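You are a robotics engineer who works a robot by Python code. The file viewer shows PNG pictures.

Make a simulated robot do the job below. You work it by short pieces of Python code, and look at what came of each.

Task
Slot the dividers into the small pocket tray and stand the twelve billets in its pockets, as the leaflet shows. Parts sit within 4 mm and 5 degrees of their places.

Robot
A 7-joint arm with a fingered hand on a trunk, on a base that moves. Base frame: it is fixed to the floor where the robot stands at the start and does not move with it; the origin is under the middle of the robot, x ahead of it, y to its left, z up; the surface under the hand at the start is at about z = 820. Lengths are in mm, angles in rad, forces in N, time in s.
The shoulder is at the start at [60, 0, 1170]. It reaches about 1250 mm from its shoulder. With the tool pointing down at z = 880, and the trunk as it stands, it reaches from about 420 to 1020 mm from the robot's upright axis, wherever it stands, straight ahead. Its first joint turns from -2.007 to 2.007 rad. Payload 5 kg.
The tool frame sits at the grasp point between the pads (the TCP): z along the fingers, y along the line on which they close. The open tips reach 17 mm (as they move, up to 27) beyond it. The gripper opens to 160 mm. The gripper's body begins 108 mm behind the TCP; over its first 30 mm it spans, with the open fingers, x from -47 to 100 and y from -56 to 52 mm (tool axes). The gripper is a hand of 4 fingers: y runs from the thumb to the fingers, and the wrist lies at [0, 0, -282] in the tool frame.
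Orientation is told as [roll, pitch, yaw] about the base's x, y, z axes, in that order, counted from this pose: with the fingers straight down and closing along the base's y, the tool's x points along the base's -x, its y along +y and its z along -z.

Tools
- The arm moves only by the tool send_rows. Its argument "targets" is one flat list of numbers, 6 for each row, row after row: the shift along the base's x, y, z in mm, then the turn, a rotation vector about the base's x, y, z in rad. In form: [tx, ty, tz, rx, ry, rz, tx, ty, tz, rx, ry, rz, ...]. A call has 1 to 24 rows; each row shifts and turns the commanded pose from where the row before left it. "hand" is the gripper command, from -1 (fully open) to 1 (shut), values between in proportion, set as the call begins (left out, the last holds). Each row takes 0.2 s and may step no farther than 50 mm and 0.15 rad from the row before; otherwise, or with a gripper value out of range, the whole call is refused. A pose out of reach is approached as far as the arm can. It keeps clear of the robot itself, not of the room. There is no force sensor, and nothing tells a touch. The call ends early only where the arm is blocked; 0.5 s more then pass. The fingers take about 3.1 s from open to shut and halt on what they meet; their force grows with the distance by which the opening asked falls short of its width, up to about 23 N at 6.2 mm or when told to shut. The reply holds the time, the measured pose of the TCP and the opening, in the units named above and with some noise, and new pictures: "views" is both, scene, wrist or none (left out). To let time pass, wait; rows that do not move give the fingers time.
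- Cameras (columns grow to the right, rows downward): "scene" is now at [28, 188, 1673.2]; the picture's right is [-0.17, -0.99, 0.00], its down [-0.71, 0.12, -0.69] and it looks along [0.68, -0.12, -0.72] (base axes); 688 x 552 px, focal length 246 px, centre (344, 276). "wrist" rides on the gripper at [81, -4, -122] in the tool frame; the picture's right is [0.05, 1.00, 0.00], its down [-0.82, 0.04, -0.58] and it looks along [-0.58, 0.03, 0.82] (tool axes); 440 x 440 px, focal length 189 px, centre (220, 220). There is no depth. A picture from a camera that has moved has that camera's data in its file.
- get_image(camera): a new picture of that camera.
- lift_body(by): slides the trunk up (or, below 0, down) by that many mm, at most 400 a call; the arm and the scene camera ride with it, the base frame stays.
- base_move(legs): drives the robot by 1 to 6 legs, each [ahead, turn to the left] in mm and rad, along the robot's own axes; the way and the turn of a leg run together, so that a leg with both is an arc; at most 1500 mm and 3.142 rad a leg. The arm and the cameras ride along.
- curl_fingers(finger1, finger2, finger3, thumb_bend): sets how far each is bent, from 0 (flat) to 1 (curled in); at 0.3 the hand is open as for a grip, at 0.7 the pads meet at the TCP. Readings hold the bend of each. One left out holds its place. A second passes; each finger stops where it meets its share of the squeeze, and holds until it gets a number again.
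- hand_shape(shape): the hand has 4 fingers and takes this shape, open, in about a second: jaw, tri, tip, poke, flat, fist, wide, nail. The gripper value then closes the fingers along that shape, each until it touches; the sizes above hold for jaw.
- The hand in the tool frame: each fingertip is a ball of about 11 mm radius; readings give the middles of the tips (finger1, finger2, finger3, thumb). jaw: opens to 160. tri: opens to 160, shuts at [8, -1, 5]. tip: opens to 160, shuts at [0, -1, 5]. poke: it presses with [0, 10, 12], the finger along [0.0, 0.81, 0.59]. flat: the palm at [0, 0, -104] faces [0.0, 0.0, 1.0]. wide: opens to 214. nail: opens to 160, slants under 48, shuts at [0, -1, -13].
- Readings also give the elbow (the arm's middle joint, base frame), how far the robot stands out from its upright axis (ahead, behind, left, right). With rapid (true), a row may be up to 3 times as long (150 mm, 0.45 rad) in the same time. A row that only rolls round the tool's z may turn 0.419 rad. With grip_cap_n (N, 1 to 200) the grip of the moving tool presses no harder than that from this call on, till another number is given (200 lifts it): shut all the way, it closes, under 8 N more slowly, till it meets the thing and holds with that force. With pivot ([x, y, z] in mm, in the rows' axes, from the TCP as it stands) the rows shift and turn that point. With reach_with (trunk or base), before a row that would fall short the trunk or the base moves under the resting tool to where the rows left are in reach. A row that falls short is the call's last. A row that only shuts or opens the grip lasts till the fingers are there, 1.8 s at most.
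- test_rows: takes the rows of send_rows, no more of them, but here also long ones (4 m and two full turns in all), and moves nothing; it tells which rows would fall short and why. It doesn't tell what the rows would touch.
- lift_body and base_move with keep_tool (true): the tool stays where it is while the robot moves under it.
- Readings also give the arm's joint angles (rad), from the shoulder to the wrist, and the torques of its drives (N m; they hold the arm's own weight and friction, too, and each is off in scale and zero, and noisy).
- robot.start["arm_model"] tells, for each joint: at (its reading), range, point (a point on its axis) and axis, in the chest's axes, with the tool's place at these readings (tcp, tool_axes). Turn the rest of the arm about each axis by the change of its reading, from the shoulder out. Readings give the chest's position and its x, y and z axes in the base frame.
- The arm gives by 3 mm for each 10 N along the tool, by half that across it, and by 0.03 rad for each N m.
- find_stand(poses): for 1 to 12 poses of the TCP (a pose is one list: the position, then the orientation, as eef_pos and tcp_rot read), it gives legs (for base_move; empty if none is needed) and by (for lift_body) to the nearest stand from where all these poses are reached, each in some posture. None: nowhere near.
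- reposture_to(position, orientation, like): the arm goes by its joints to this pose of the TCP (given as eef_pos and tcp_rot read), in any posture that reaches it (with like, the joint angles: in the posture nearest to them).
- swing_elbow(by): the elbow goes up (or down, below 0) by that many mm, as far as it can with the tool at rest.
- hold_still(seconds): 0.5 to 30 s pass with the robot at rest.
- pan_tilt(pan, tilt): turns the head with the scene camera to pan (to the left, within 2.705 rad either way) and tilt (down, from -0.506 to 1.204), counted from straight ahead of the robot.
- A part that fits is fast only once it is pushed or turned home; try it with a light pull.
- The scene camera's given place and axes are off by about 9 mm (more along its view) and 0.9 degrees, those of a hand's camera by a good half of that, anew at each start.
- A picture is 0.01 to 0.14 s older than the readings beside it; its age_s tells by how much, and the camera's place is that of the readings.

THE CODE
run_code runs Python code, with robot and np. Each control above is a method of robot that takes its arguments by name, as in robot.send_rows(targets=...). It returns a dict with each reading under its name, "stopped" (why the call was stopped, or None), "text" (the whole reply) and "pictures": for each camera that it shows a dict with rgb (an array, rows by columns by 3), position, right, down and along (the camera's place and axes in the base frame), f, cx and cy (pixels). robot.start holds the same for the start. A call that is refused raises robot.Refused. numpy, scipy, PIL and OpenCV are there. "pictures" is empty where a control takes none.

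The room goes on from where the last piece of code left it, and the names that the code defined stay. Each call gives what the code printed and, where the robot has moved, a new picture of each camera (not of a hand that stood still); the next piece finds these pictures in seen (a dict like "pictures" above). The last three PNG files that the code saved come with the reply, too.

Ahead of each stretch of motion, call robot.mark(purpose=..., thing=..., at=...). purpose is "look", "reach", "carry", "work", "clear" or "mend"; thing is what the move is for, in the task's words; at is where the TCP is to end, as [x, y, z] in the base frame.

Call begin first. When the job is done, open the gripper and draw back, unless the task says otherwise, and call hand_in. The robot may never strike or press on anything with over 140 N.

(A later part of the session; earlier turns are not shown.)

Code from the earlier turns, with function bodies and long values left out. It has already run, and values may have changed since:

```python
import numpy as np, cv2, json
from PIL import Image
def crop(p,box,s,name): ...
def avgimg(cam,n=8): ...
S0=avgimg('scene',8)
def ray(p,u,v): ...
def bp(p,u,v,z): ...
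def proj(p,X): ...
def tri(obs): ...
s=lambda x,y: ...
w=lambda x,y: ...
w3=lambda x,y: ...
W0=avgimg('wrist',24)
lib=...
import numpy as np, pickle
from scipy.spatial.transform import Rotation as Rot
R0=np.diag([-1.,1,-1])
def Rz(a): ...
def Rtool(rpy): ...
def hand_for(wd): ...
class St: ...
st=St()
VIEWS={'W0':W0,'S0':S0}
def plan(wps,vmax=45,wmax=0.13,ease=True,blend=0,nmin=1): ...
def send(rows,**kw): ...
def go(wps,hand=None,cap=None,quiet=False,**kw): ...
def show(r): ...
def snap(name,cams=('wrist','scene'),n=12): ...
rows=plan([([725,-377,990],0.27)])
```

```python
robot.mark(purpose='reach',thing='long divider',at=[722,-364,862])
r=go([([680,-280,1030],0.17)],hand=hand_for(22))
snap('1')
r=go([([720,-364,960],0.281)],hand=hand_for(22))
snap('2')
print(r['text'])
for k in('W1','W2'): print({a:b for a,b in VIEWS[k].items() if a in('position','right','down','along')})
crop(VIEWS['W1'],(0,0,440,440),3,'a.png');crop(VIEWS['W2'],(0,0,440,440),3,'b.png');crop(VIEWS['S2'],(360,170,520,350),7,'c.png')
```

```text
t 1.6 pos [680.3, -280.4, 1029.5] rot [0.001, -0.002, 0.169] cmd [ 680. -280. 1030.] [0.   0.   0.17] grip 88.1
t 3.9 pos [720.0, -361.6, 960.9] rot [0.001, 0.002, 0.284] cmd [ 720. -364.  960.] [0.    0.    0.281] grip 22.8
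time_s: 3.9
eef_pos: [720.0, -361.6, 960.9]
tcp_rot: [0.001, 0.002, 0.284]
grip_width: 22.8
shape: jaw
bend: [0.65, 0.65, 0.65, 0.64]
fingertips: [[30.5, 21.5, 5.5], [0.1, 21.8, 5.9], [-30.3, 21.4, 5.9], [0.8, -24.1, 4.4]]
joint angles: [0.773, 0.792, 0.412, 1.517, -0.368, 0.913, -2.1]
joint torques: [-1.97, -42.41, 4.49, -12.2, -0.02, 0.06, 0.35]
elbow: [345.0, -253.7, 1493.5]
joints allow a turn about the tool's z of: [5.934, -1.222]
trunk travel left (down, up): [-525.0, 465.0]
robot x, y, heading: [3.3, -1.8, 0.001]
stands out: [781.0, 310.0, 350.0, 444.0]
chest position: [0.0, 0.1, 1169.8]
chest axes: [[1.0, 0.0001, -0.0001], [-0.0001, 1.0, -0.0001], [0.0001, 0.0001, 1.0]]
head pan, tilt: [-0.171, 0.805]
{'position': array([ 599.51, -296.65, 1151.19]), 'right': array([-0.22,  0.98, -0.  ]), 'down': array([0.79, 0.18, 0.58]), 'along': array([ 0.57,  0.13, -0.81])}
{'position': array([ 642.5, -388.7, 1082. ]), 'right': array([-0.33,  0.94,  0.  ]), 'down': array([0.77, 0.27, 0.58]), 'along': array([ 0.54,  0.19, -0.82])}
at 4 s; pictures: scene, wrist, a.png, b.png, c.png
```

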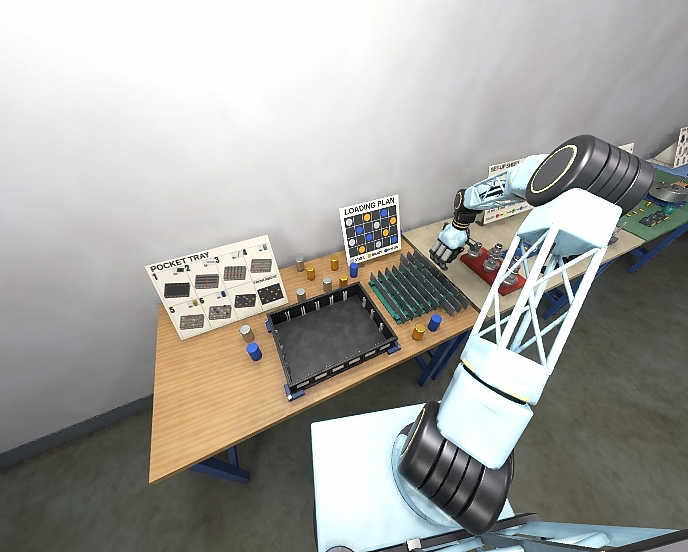

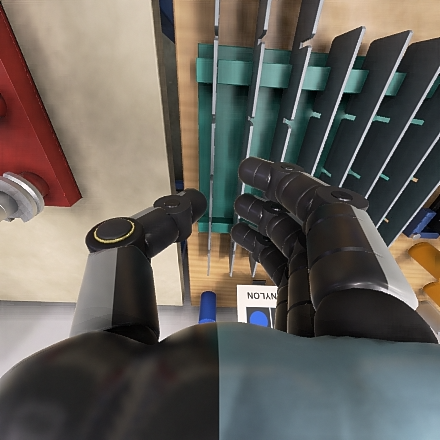

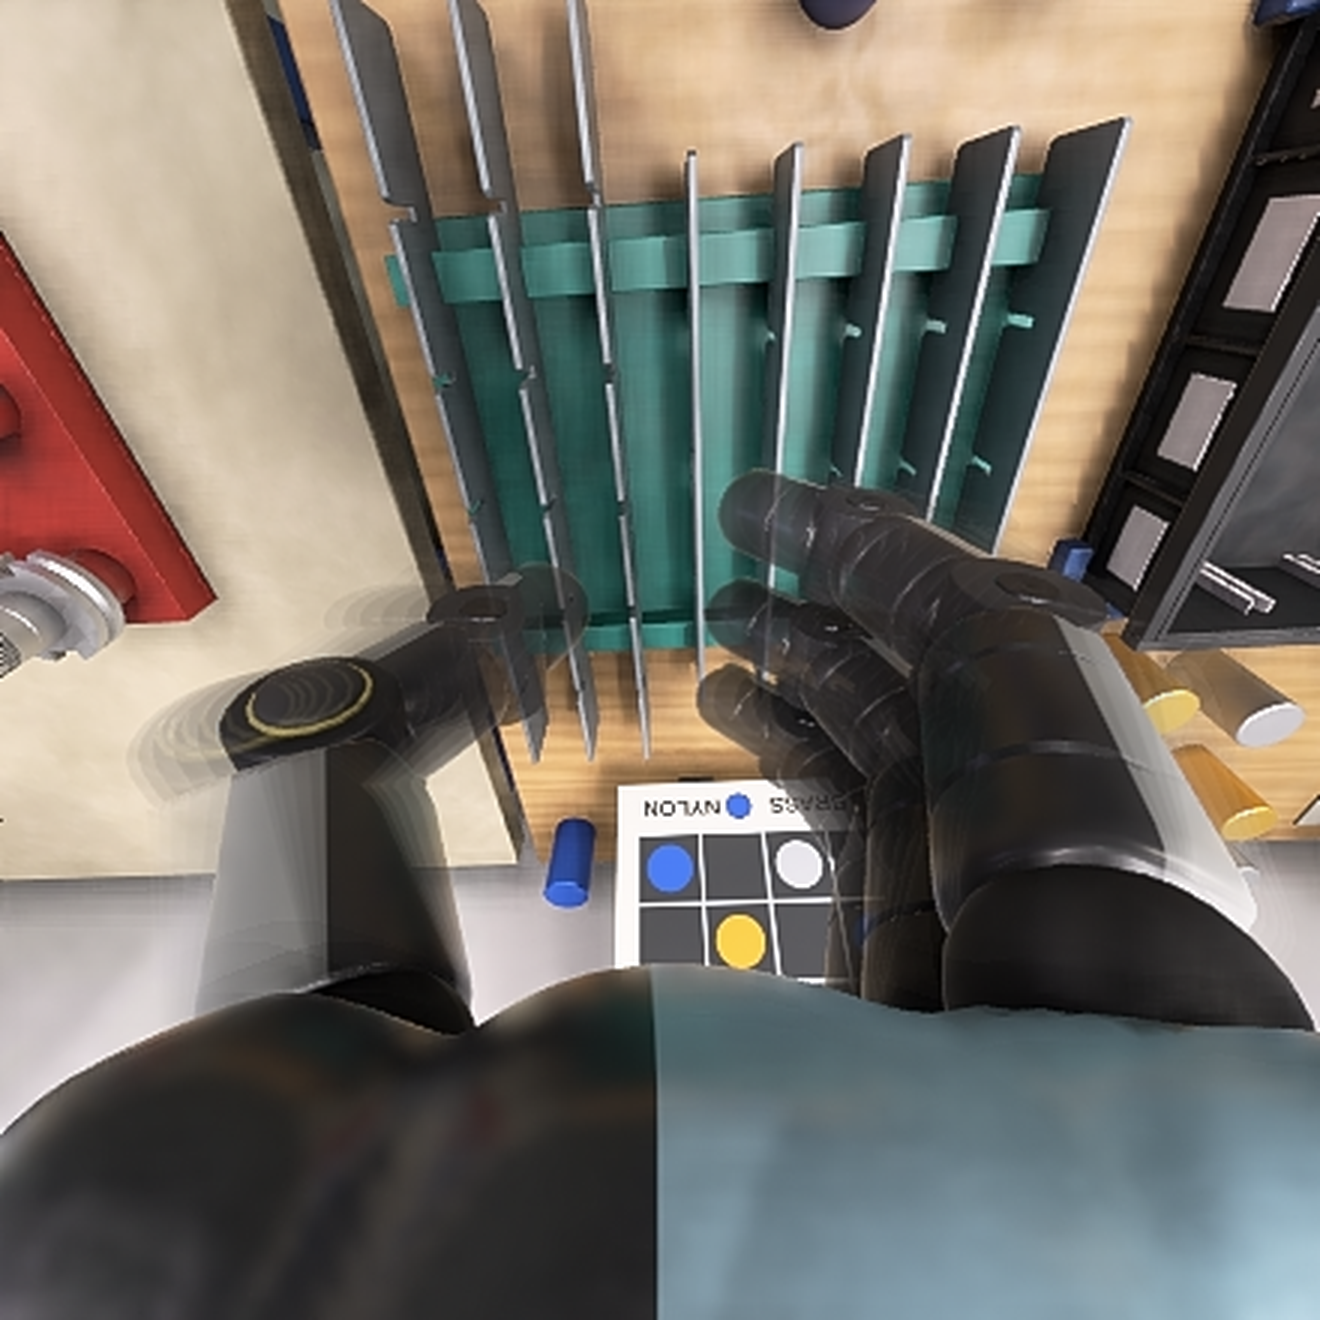

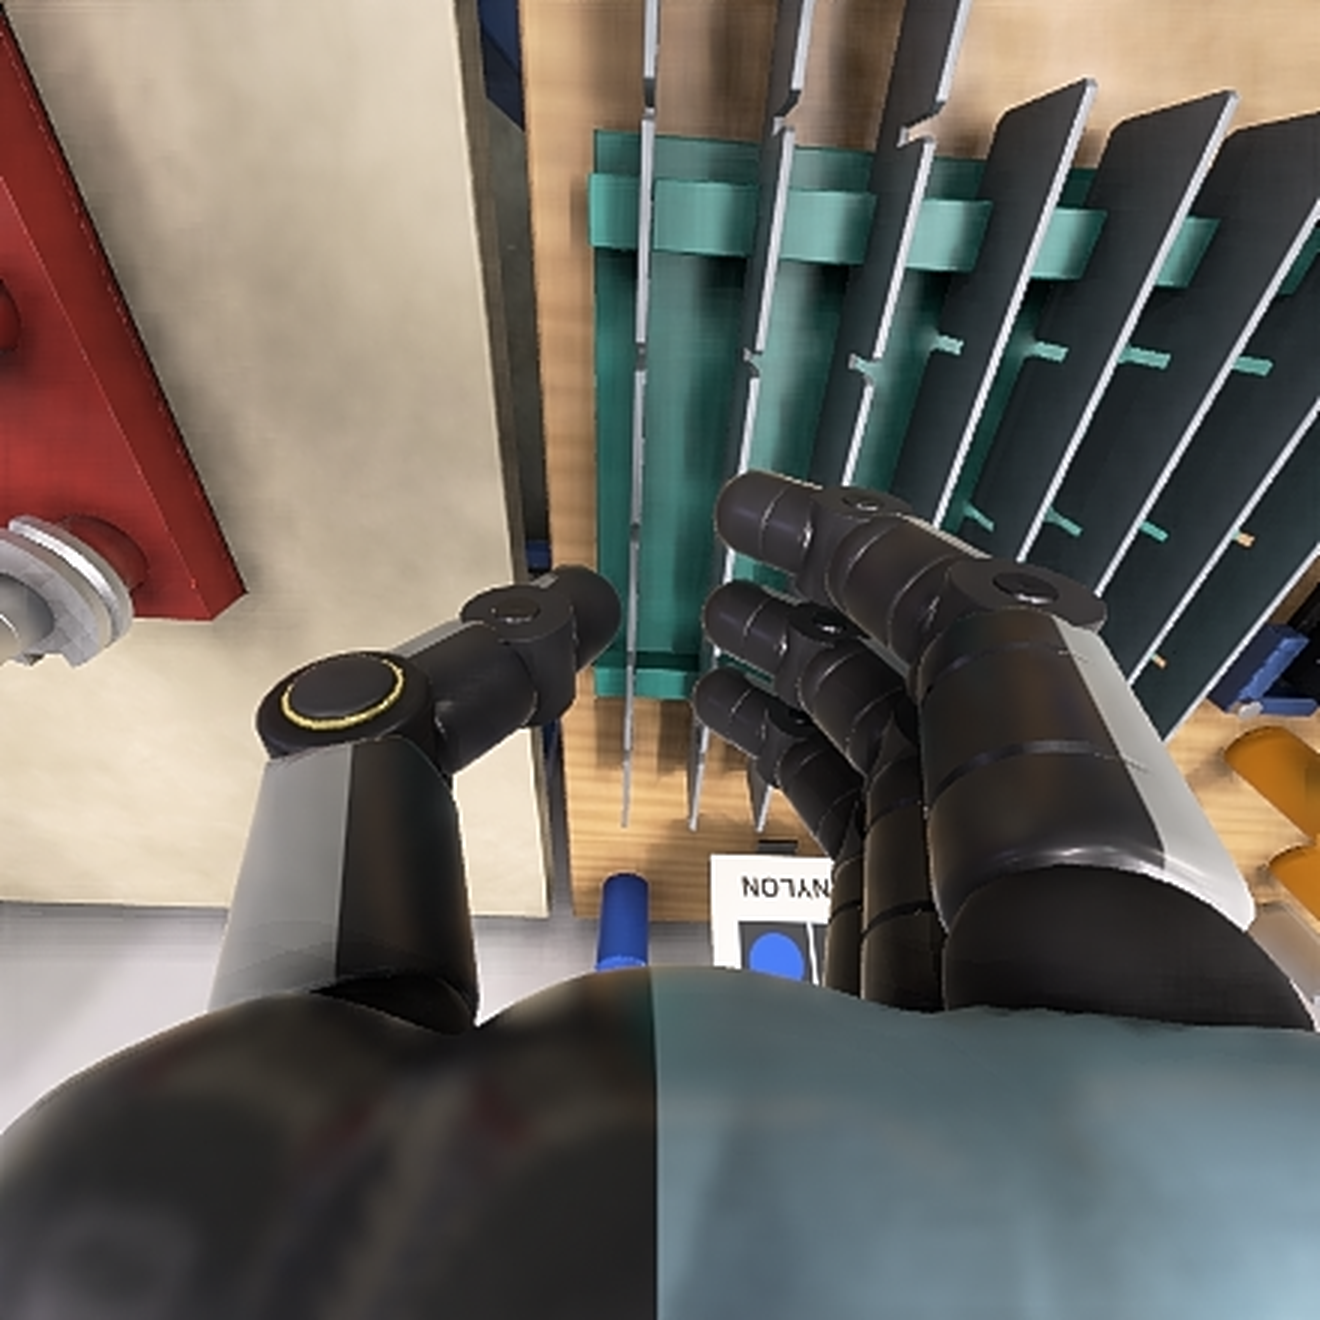

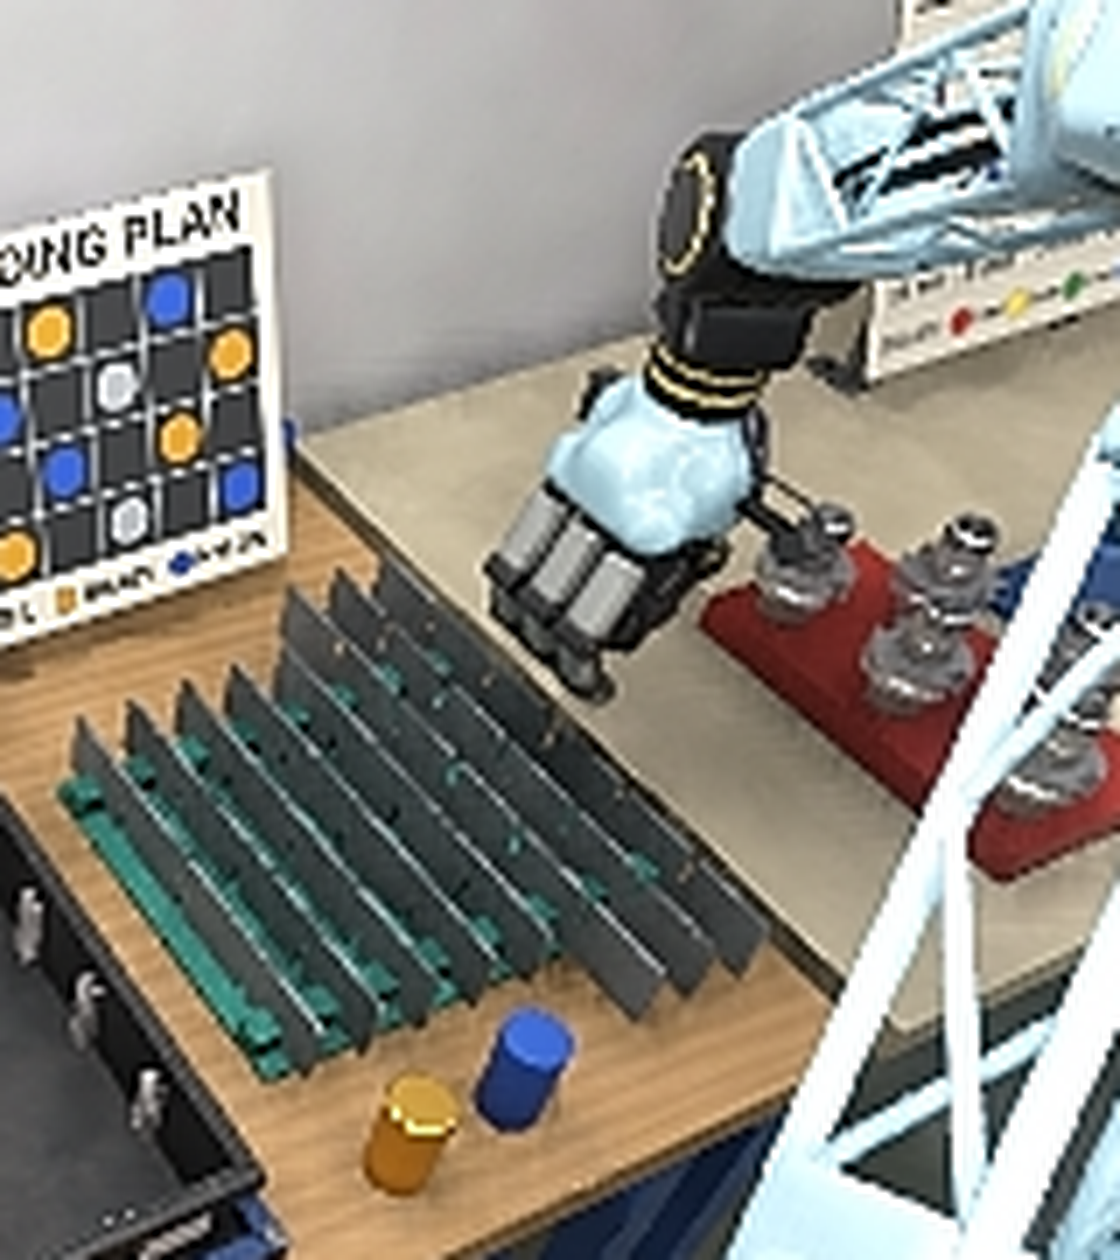

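```python
def camR(p): 
    M=np.stack([p['right'],p['down'],p['along']],1); U,_,Vt=np.linalg.svd(M); return U@Vt
AM=robot.start['arm_model']
def fk(r):
    q=np.array(r['joint angles']); T=np.eye(4)
    for i in range(7):
        R=Rot.from_rotvec(np.array(AM['axis'][i])*(q[i]-AM['at'][i])).as_matrix(); P_=np.array(AM['point'][i])
        M=np.eye(4);M[:3,:3]=R;M[:3,3]=P_-R@P_; T=T@M
    C=np.array(r['chest axes']).T
    return C@(T[:3,:3]@AM['tcp']+T[:3,3])+r['chest position'], C@T[:3,:3]@np.array(AM['tool_axes']).T
np.set_printoptions(precision=4)
for k in('W0','W1','W2'):
    p=VIEWS[k]; r=p['read']; R=Rtool(r['tcp_rot'])
    print(k,R.T@(p['position']-r['eef_pos']),Rot.from_matrix(R.T@camR(p)).as_rotvec(),fk(r)[0],r['eef_pos'],Rot.from_matrix(fk(r)[1]@R0).as_euler('xyz'))
for i in range(3):
    p=robot.get_image(camera='wrist')['pictures']['wrist']; print(p['position'],p['right'],p['along'],p.get('age_s'))
np.set_printoptions(precision=2)
from PIL import ImageDraw
def grid(p,box,s,name,step=10,pts=None,lines=None,gamma=1.0,g=True):
    a=np.asarray(p['rgb'] if isinstance(p,dict) else p,float)
    if gamma!=1: a=255*(np.clip(a,0,255)/255)**gamma
    im=Image.fromarray(np.clip(a,0,255).astype(np.uint8)).crop(box); im=im.resize((int(im.width*s),int(im.height*s)),Image.BICUBIC); d=ImageDraw.Draw(im)
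    if g:
      for u in range((box[0]//step+1)*step,box[2],step): d.line([((u-box[0])*s,0),((u-box[0])*s,8)],fill=(255,0,0)); d.text(((u-box[0])*s+2,8),str(u),fill=(255,0,0))
      for v in range((box[1]//step+1)*step,box[3],step): d.line([(0,(v-box[1])*s),(8,(v-box[1])*s)],fill=(255,0,0)); d.text((10,(v-box[1])*s-5),str(v),fill=(255,0,0))
    f=lambda q:((q[0]-box[0])*s,(q[1]-box[1])*s)
    for q in (pts if pts is not None else []):
        x,y=f(q); d.line([(x-5,y),(x+5,y)],fill=(255,0,0)); d.line([(x,y-5),(x,y+5)],fill=(255,0,0))
    for L in (lines if lines is not None else []): d.line([f(q) for q in L],fill=(0,255,0))
    if name: im.save(name)
    return im
grid(VIEWS['W2'],(180,0,440,200),5,'a.png');grid(VIEWS['W1'],(100,0,400,200),4.5,'b.png');grid(VIEWS['W2'],(140,140,340,330),6,'c.png')
```

```text
W0 [  82.1   -2.4 -122.6] [-0.4928 -0.4674  1.4654] [ 623.2646 -140.1878 1064.1039] [623.2, -139.9, 1064.8] [ 0.0012 -0.0014 -0.0017]
W1 [  82.1303   -2.3077 -121.8585] [-0.4911 -0.4703  1.4666] [ 679.0721 -280.2737 1028.8578] [680.3, -280.4, 1029.5] [ 0.0016 -0.0019  0.17  ]
W2 [  82.2309   -4.1782 -120.94  ] [-0.4934 -0.4649  1.4672] [ 719.1737 -362.8704  959.8041] [720.0, -361.6, 960.9] [0.0022 0.0019 0.2864]
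[ 642.5 -388.7 1082. ] [-0.3297  0.9441  0.0034] [ 0.5432  0.1927 -0.8172] 0.084
[ 642.5 -388.7 1082. ] [-0.3297  0.9441  0.0034] [ 0.5432  0.1927 -0.8172] 0.084
[ 642.5 -388.7 1082. ] [-0.3297  0.9441  0.0034] [ 0.5432  0.1927 -0.8172] 0.084
at 4 s; pictures: a.png, b.png, c.png
```

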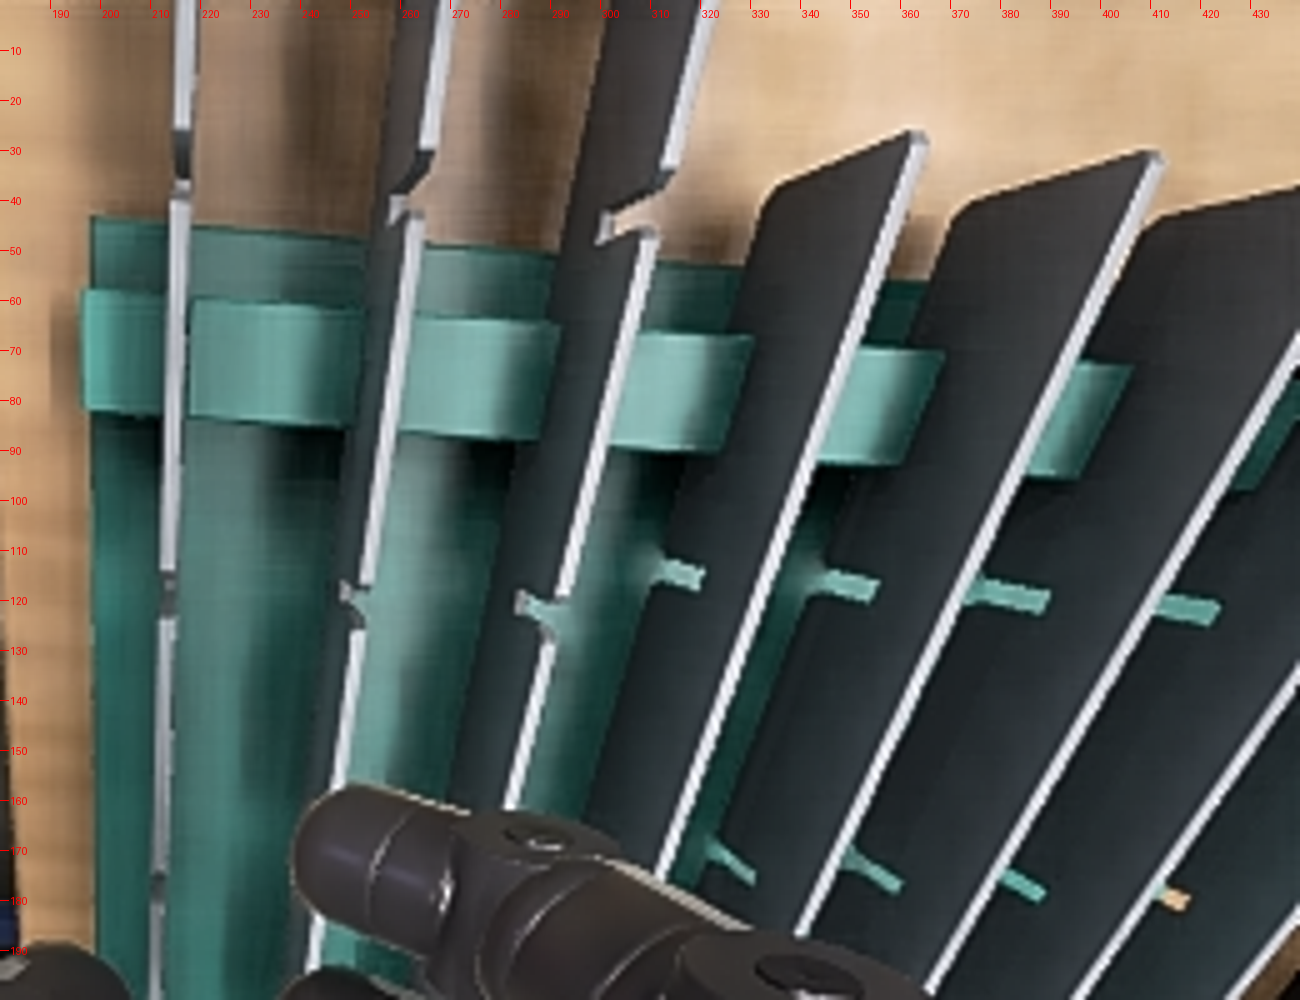

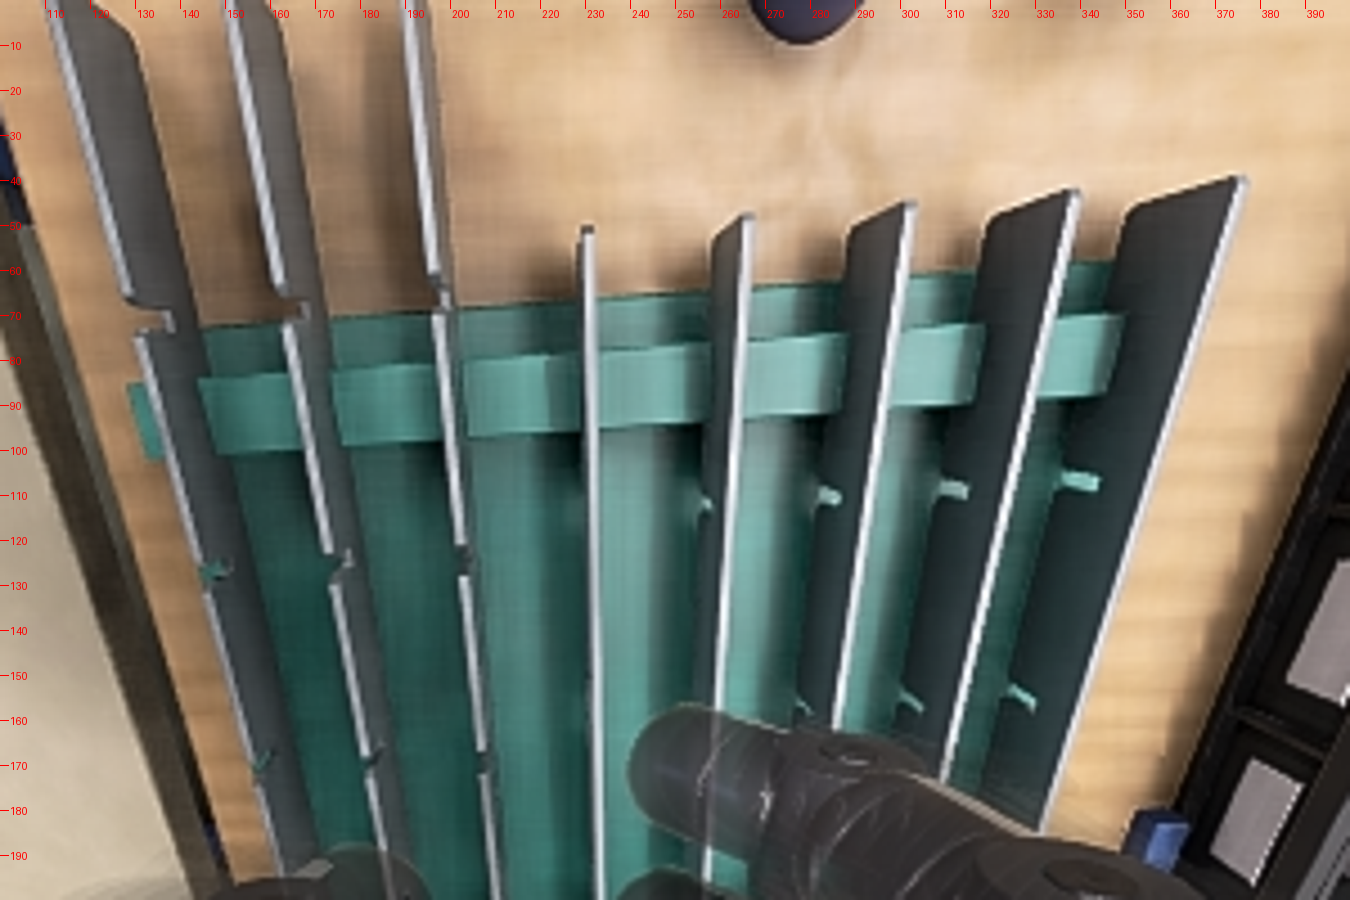

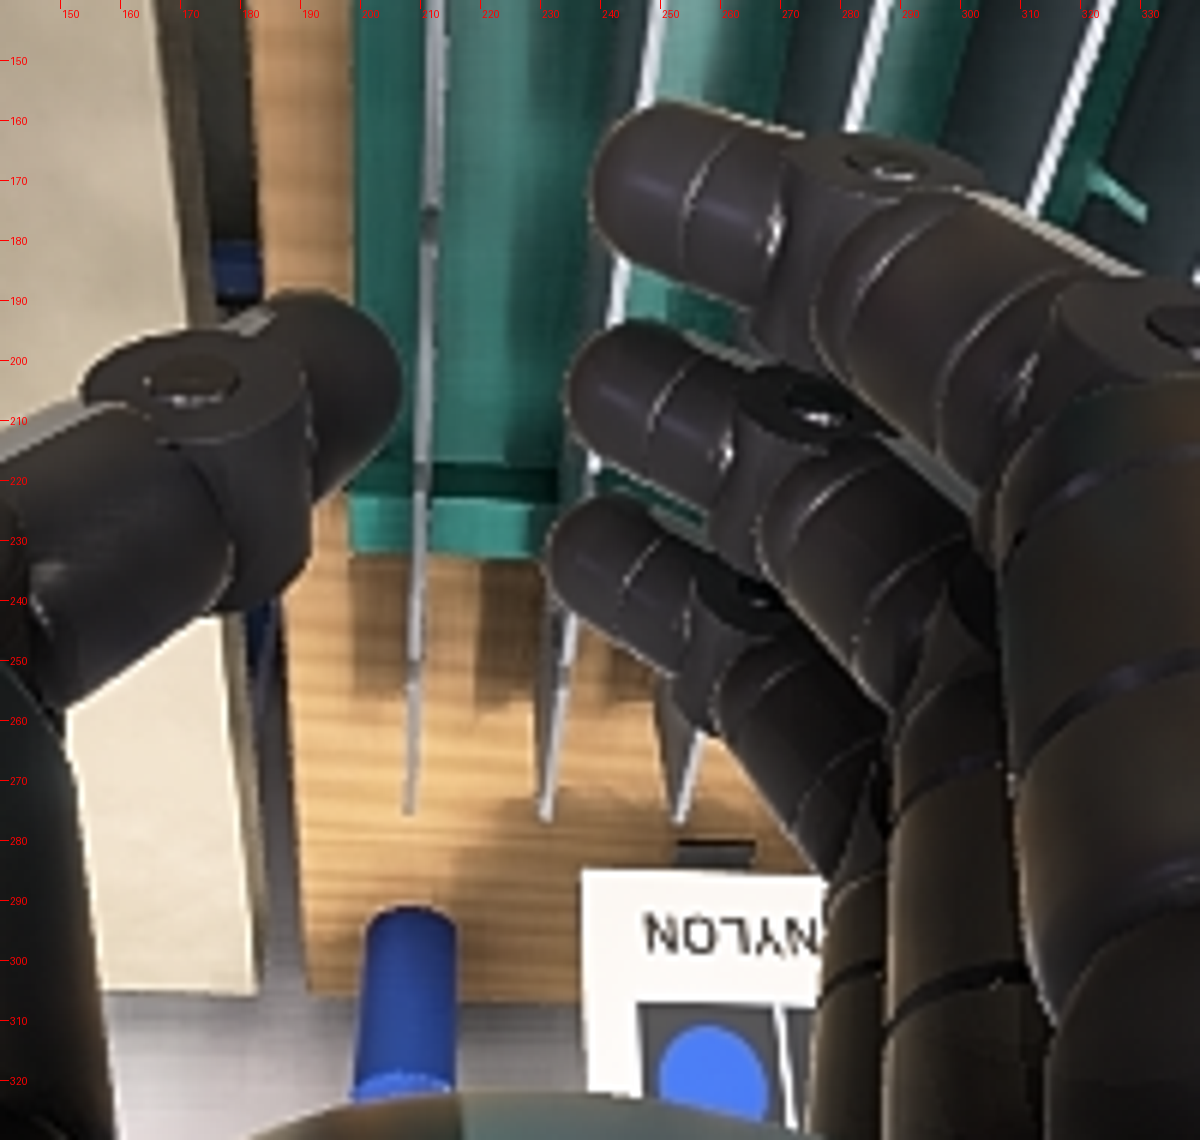

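```python
grid(VIEWS['W0'],(110,50,270,180),8,'a.png');grid(VIEWS['W0'],(110,180,310,335),6.5,'b.png');grid(VIEWS['W1'],(140,170,440,330),4.5,'c.png')
```

```text
at 4 s; pictures: a.png, b.png, c.png
```

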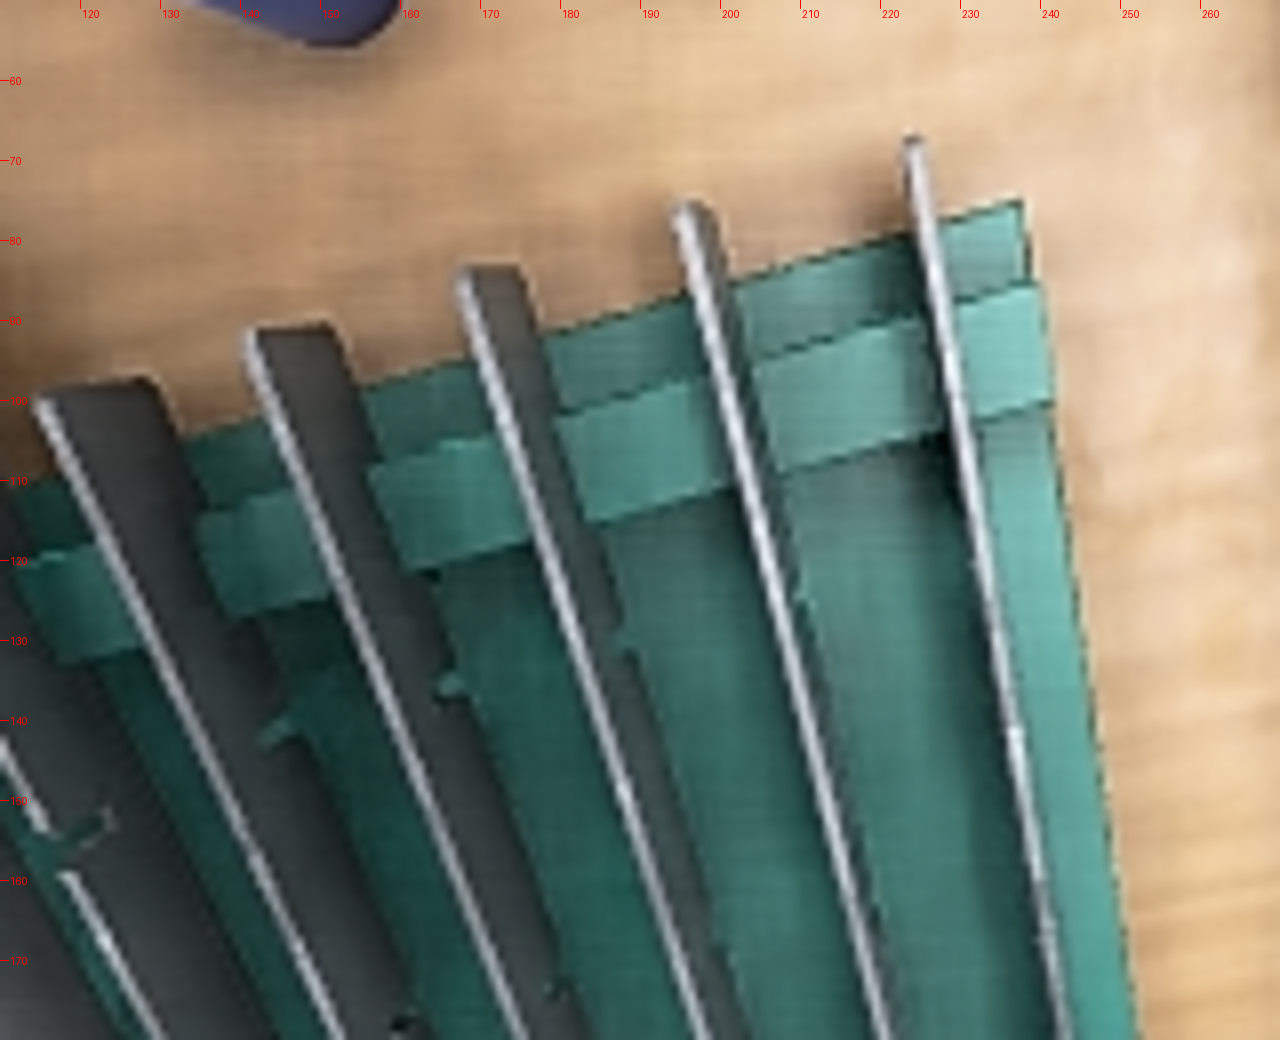

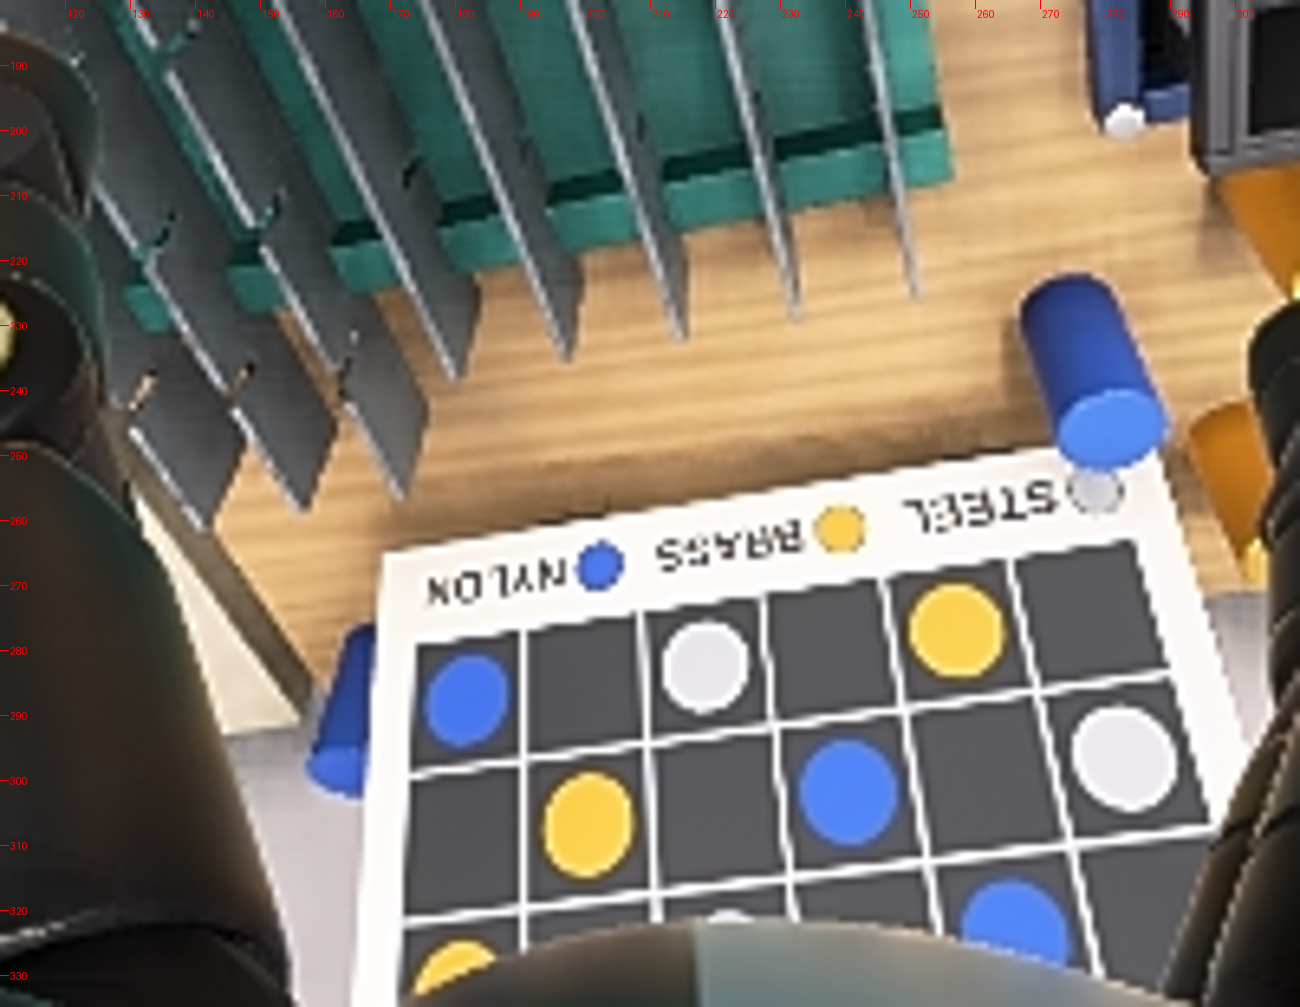

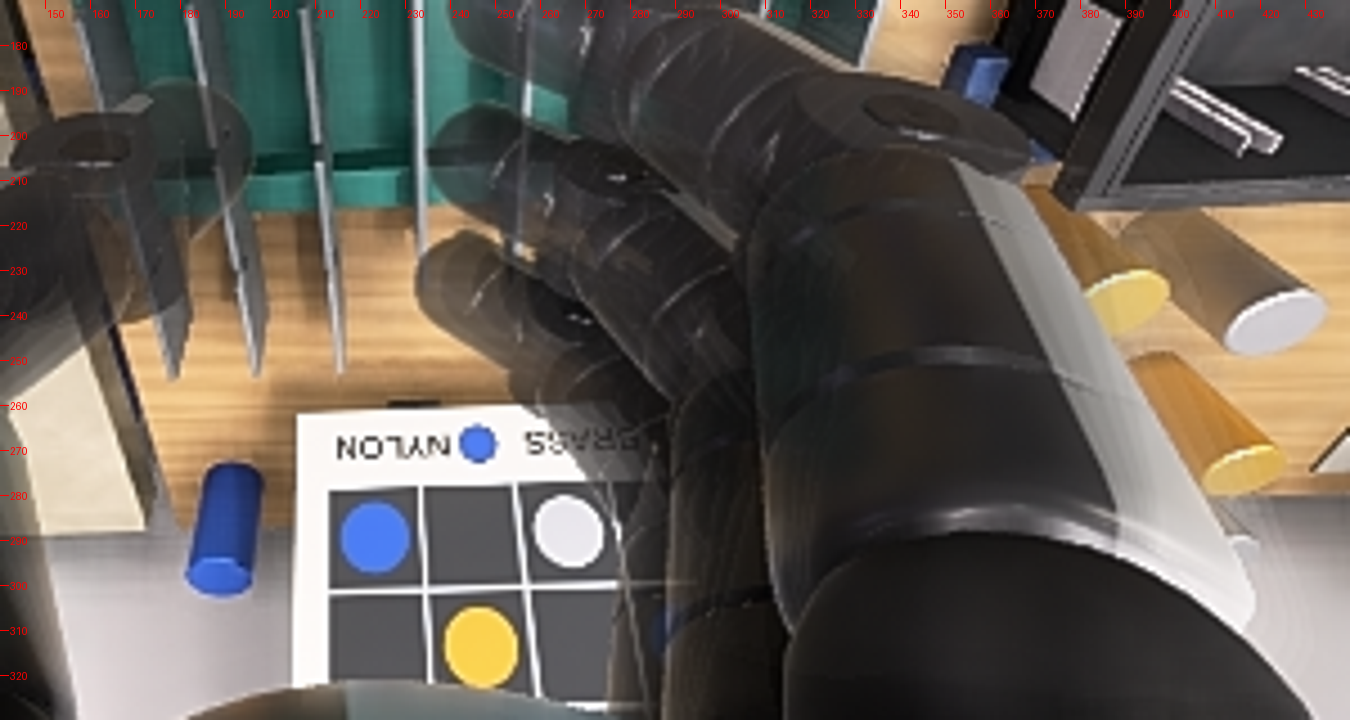

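```python
from scipy.optimize import least_squares
from scipy.ndimage import map_coordinates, gaussian_filter
HEt=np.array([82.1,-3.1,-121.8]); HER=Rot.from_rotvec([-0.4924,-0.4675,1.4664]).as_matrix()
def toolpose(p):
    r=p['read']; R1=camR(p)@HER.T; R2=Rtool(r['tcp_rot']); t3,R3=fk(r)
    R=Rot.from_matrix(np.array([R1,R2,R3])).mean(weights=[1,1,.7]).as_matrix()
    t1=p['position']-R@HEt
    return (t1+np.array(r['eef_pos'])+.7*t3)/2.7,R
PR={}  # name: value
PRI={} # name: (mean, sigma)
def par(n,v,s): 
    v=np.atleast_1d(np.array(v,float)); PR[n]=v.copy(); PRI[n]=(v.copy(),np.ones_like(v)*np.array(s,float))
par('he',np.zeros(6),[4,4,5,.008,.008,.008]); par('sc',np.zeros(6),[7,7,9,.013,.013,.013])
def rv(v): return cv2.Rodrigues(np.asarray(v,float))[0]
def addview(k):
    p=VIEWS[k]
    if k[0]=='W': p['tp']=toolpose(p); par('v'+k,np.zeros(6),[.5,.5,.5,.0012,.0012,.0012])
    else: p['cR']=camR(p); par('v'+k,np.zeros(6),[.5,.5,.5,.0012,.0012,.0012])
def tool(k,Q=None):
    Q=Q or PR; t,R=VIEWS[k]['tp']; d=Q['v'+k]; return t+d[:3],rv(d[3:])@R
def cam(k,Q=None):
    Q=Q or PR; p=VIEWS[k]
    if k[0]=='W':
        t,R=tool(k,Q); h=Q['he']; C=t+R@(HEt+h[:3]); M=R@rv(h[3:])@HER
    else:
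        h=Q['sc']; d=Q['v'+k]; C=p['position']+h[:3]+d[:3]; M=rv(h[3:]+d[3:])@p['cR']
    f=p['f']*(1+(Q['fs'][0 if k[0]=='W' else 1] if 'fs' in Q else 0))
    return dict(position=C,right=M[:,0],down=M[:,1],along=M[:,2],f=f,cx=p['cx'],cy=p['cy'])
for k in('W0','W1','W2','S0'): addview(k)
# rack model: frame u along the dividers, v to the left
par('rack',[686,-234,0.281],[30,30,.1]); par('zt',[874],[20]); par('LL',[358],[20]); par('LS',[262],[20]); par('PL',[60],[5]); par('mouth',[10],[3])
DN=['L0','L1','L2','S4','S3','S2','S1','S0']
par('rp',[40],[3])
for n in DN: par(n,[0,0,0],[3,.7,.004])
def dpt(Q,n,u,dz=0):
    i=DN.index(n); c=Q['rack']; d=Q[n]; u=np.atleast_1d(np.array(u,float))
    uu=u+d[0]; vv=(i-3.5)*Q['rp'][0]+d[1]+d[2]*u; ca,sa=np.cos(c[2]),np.sin(c[2])
    return np.stack([c[0]+ca*uu-sa*vv,c[1]+sa*uu+ca*vv,np.full(len(u),Q['zt'][0]+dz)],1)
OBS=[] # (view, fn(Q)->3D, kind, data, sigma, tag)
def opt(k,fn,uv,s=.4,tag=''): OBS.append((k,fn,'p',np.array(uv,float),s,tag))
def olin(k,fn,pts,s=.4,tag=''): OBS.append((k,fn,'l',np.array(pts,float),s,tag))
def dlen(Q,n): return Q['LL'][0] if n[0]=='L' else Q['LS'][0]
def dend(n,sg): return lambda Q:dpt(Q,n,sg*dlen(Q,n)/2)[0]
def dslot(n,j,sg): return lambda Q:dpt(Q,n,j*Q['PL'][0]+sg*Q['mouth'][0]/2)[0]
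def px(box,s): return lambda x,y:(box[0]+x/s,box[1]+y/s)
a=px((110,50),8);b=px((110,180),6.5);c=px((0,40),8)
for n,q in dict(S4=(41,397),S3=(248,330),S2=(464,270),S1=(682,204),S0=(913,138)).items(): opt('W0',dend(n,-1),a(*q),.5,n)
for n,q in dict(L0=(134,336),L1=(335,260),L2=(538,197)).items(): opt('W0',dend(n,-1),c(*q),.5,n)
for n,q in dict(L0=(203,530),L1=(304,512),L2=(402,499),S4=(457,379),S3=(567,362),S2=(682,341),S1=(797,321),S0=(918,300)).items(): opt('W0',dend(n,1),b(*q),.5,n)
for n,j,q1,q2 in[('L0',-2,(374,680),(405,729)),('L0',-1,(595,993),(615,1030)),('L1',-2,(556,630),(581,675)),('L2',-2,(741,573),(770,626)),('L2',-1,(925,910),(947,955))]:
    opt('W0',dslot(n,j,-1),c(*q1),.5,n);opt('W0',dslot(n,j,1),c(*q2),.5,n)
a1=px((100,0),4.5);b1=px((140,170),4.5)
for n,q in dict(S4=(587,228),S3=(748,215),S2=(910,203),S1=(1075,190),S0=(1241,177)).items(): opt('W1',dend(n,-1),a1(*q),.5,n)
for n,q in dict(L0=(173,379),L1=(257,377),L2=(341,375)).items(): opt('W1',dend(n,1),b1(*q),.5,n)
for n,j,q1,q2 in[('L0',-2,(128,297),(140,338)),('L1',-2,(279,286),(288,325)),('L2',-2,(433,273),(438,314)),('L1',-1,(329,553),(335,586)),('L2',-1,(461,545),(464,576))]:
    opt('W1',dslot(n,j,-1),a1(*q1),.4,n);opt('W1',dslot(n,j,1),a1(*q2),.4,n)
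a2=px((180,0),5);b2=px((140,140),6)
for n,q in dict(S4=(919,135),S3=(1154,155)).items(): opt('W2',dend(n,-1),a2(*q),.5,n)
for n,q in dict(L0=(409,815),L1=(545,822),L2=(679,825)).items(): opt('W2',dend(n,1),b2(*q),.5,n)
for n,j,q1,q2 in[('L0',-2,(183,130),(180,199)),('L1',-2,(428,150),(414,222)),('L2',-2,(671,168),(646,238)),('L0',-1,(168,570),(167,618)),('L1',-1,(367,584),(357,630)),('L2',-1,(566,596),(547,643))]:
    opt('W2',dslot(n,j,-1),a2(*q1),.4,n);opt('W2',dslot(n,j,1),a2(*q2),.4,n)
def free(n,obs,s=.35):
    X,_=tri([(cam(k),*q) for k,q in obs]); par(n,X,100)
    for k,q in obs: opt(k,(lambda n:lambda Q:Q[n])(n),q,s,n)
sb=px((230,180),5)
free('cardBR',[('W0',b(383,553)),('W1',b1(297,414)),('W2',b2(581,870))])
free('gridBR',[('W0',b(417,646)),('W1',b1(329,491)),('W2',b2(639,1004))])
free('c53',[('W0',b(467,700)),('W1',b1(375,537))],.25)
free('c33',[('W0',b(705,666)),('W1',b1(568,531)),('S0',sb(743,321))],.25)
free('c42',[('W0',b(588,825)),('W1',b1(481,646)),('S0',sb(779,263))],.25)
free('c22',[('W0',b(847,792)),('S0',sb(696,288))],.25)
free('c13',[('W0',b(956,630)),('S0',sb(660,347))],.25)
free('c02',[('W0',b(1124,757)),('S0',sb(609,312))],.25)
free('legN',[('W0',b(599,566)),('W1',b1(478,444))],.25)
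free('ny1',[('W0',b(1111,429)),('S0',sb(620,423))],.35)
free('ny4',[('W0',b(345,771)),('W1',b1(218,578))],.6)
free('combNR',[('W1',a1(128,383)),('W2',a2(83,289))])
free('combNR2',[('W1',a1(145,459)),('W2',a2(85,409))])
free('rackNL',[('W0',a(1022,199)),('S0',sb(838,720))],.5)
def resid(Q,obs,detail=False):
    cams={};out=[]
    for k,fn,kind,dat,s,tag in obs:
        if k not in cams: cams[k]=cam(k,Q)
        if kind=='f': e=fn(Q,cams[k])
        else:
            uv=proj(cams[k],fn(Q))
            if kind=='p': e=uv-dat
            else:
                d=uv[1]-uv[0]; nrm=np.array([-d[1],d[0]])/np.linalg.norm(d); e=(dat-uv[0])@nrm
        out.append(e if detail else e/s)
    return out
def solve(names=None,obs=None,loss='soft_l1'):
    names=names or list(PR); obs=obs if obs is not None else OBS; sz=[len(PR[n]) for n in names]; off=np.r_[0,np.cumsum(sz)]
    sg=np.concatenate([PRI[n][1] for n in names]); mu=np.concatenate([PRI[n][0] for n in names])
    def un(x):
        Q=dict(PR); y=mu+x*sg
        for i,n in enumerate(names): Q[n]=y[off[i]:off[i+1]]
        return Q
    def f(x):
        e=np.concatenate(resid(un(x),obs)); e=np.sign(e)*np.sqrt(2*4*(np.sqrt(1+e*e/4)-1)); return np.r_[e,x]
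    x0=(np.concatenate([PR[n] for n in names])-mu)/sg
    R=least_squares(f,x0,method='lm',diff_step=None,max_nfev=len(x0)*12)
    PR.update(un(R.x)); C=np.sqrt(np.diag(np.linalg.inv(R.jac.T@R.jac)))*sg
    SD={n:C[off[i]:off[i+1]] for i,n in enumerate(names)}; print('cost',2*R.cost,'n',len(R.fun)-len(x0)); return SD
def rep(SD,names):
    for n in names: print(n,np.array2string(PR[n],precision=4),'+-',np.array2string(SD[n],precision=4))
SD=solve(); rep(SD,['he','sc','rack','zt','LL','LS','PL','mouth','rp']+DN+['vW0','vW1','vW2','ny1','ny4','rackNL','combNR'])
for o,e in zip(OBS,resid(PR,OBS,True)):
    if np.abs(e).max()>.8: print(o[0],o[5],o[3],e)
```

```text
cost 56.92849361268059 n 186
he [-1.7637  1.776  -0.5821 -0.0029 -0.0031 -0.0026] +- [3.5276 3.3757 4.5884 0.0023 0.002  0.0042]
sc [-2.8419  1.7892 -0.5707 -0.0009  0.0072  0.0115] +- [6.4553 6.2682 7.7551 0.0072 0.0068 0.0056]
rack [ 691.6974 -232.0559    0.2819] +- [3.3937 3.1337 0.0047]
zt [868.7658] +- [4.7332]
LL [367.2244] +- [1.7024]
LS [269.4618] +- [1.3096]
PL [62.3061] +- [0.3119]
mouth [8.4962] +- [0.1382]
rp [39.7163] +- [0.2053]
L0 [ 0.2315  0.0401 -0.0006] +- [1.1213 0.4891 0.0023]
L1 [0.3269 0.0355 0.0005] +- [1.1069 0.4114 0.0023]
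L2 [0.234  0.0362 0.0006] +- [1.0972 0.3581 0.0023]
S4 [-0.1149 -0.1066  0.0008] +- [1.0932 0.437  0.0029]
S3 [-0.1664 -0.1568 -0.    ] +- [1.0926 0.4408 0.0029]
S2 [-0.1088  0.1344 -0.0004] +- [1.1122 0.4738 0.003 ]
S1 [-0.2201 -0.031  -0.0009] +- [1.1206 0.5005 0.0029]
S0 [-0.1219  0.0483 -0.0002] +- [1.1351 0.5443 0.003 ]
vW0 [ 0.1576 -0.2848 -0.0993 -0.0004 -0.0001  0.    ] +- [0.4636 0.469  0.4324 0.0011 0.0011 0.001 ]
vW1 [-0.053   0.5928  0.2892  0.0005 -0.0004  0.0003] +- [0.3344 0.3464 0.3618 0.0011 0.001  0.0009]
vW2 [-0.0931 -0.3195 -0.1835 -0.0002  0.0005 -0.0003] +- [0.4345 0.4459 0.4269 0.0012 0.0011 0.001 ]
ny1 [827.7643  11.3057 879.1246] +- [4.9102 3.0052 6.2722]
ny4 [1041.3056 -274.1934  883.1389] +- [7.7768 2.8723 6.5757]
rackNL [ 528.456  -113.283   814.5579] +- [3.5342 3.5295 8.1233]
combNR [ 628.9938 -415.1482  834.8179] +- [3.6568 3.6172 5.253 ]
W0 L1 [41.88 72.5 ] [-0.39  0.89]
W2 L2 [314.2  33.6] [-0.97  0.17]
W2 L2 [293.2 119.2] [-1.06 -0.02]
at 4 s; pictures: none, as the robot has not moved
```

```python
def samp(img,P):
    P=np.asarray(P,float); return np.stack([map_coordinates(img[...,c],[P[...,1]-.5,P[...,0]-.5],order=3 if False else 1,mode='nearest') for c in range(3)],-1)
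def edge_search(img,P,N,w=3,sign=0,lum=False):
    ts=np.arange(-w-1,w+1.01,.25); out=[];stn=[]
    for p_,n_ in zip(P,N):
        pr=samp(img,p_+ts[:,None]*n_); pr=gaussian_filter(pr,(2,0)); g=np.gradient(pr,axis=0)*4
        m=np.linalg.norm(g,axis=1) if sign==0 else sign*g.sum(1)/1.73
        m[:4]=-1e3;m[-4:]=-1e3; i=int(np.argmax(m)); 
        if i<=4 or i>=len(ts)-5: out.append(p_);stn.append(0);continue
        d=.5*(m[i-1]-m[i+1])/(m[i-1]-2*m[i]+m[i+1]); out.append(p_+(ts[i]+d*.25)*n_); stn.append(m[i])
    return np.array(out),np.array(stn)
def arc(k,c,r,a0,a1,w=2.5,n=14):
    A=np.radians(np.linspace(a0,a1,n)); N=np.stack([np.cos(A),np.sin(A)],1)
    P,sn=edge_search(VIEWS[k]['rgb'],np.array(c)+r*N,N,w); return P[sn>8]
TIPS=[('W2',0,arc('W2',(251.5,170.5),13.2,125,280)),('W2',1,arc('W2',(246.5,205.5),12,130,280)),('W2',2,arc('W2',(241.5,233),10.8,135,280)),('W2',3,arc('W2',(192.5,202.5),14,-100,35))]
grid(VIEWS['W2'],(170,145,280,260),10,'a.png',pts=np.vstack([t[2] for t in TIPS]))
T0=[('W0',0,arc('W0',(341.5,176),14.5,165,280,3.5)),('W0',3,arc('W0',(109,199),15,-110,10,3.5))]
im1=grid(VIEWS['W0'],(300,150,380,230),7,None,pts=T0[0][2],gamma=.7);im2=grid(VIEWS['W0'],(65,165,145,245),7,None,pts=T0[1][2],gamma=.7)
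def hcat(ims,name):
    o=Image.new('RGB',(sum(i.width for i in ims),max(i.height for i in ims)));x=0
    for i in ims: o.paste(i,(x,0));x+=i.width
    if name:o.save(name)
    return o
hcat([im1,im2],'b.png')
```

```text
at 4 s; pictures: a.png, b.png
```

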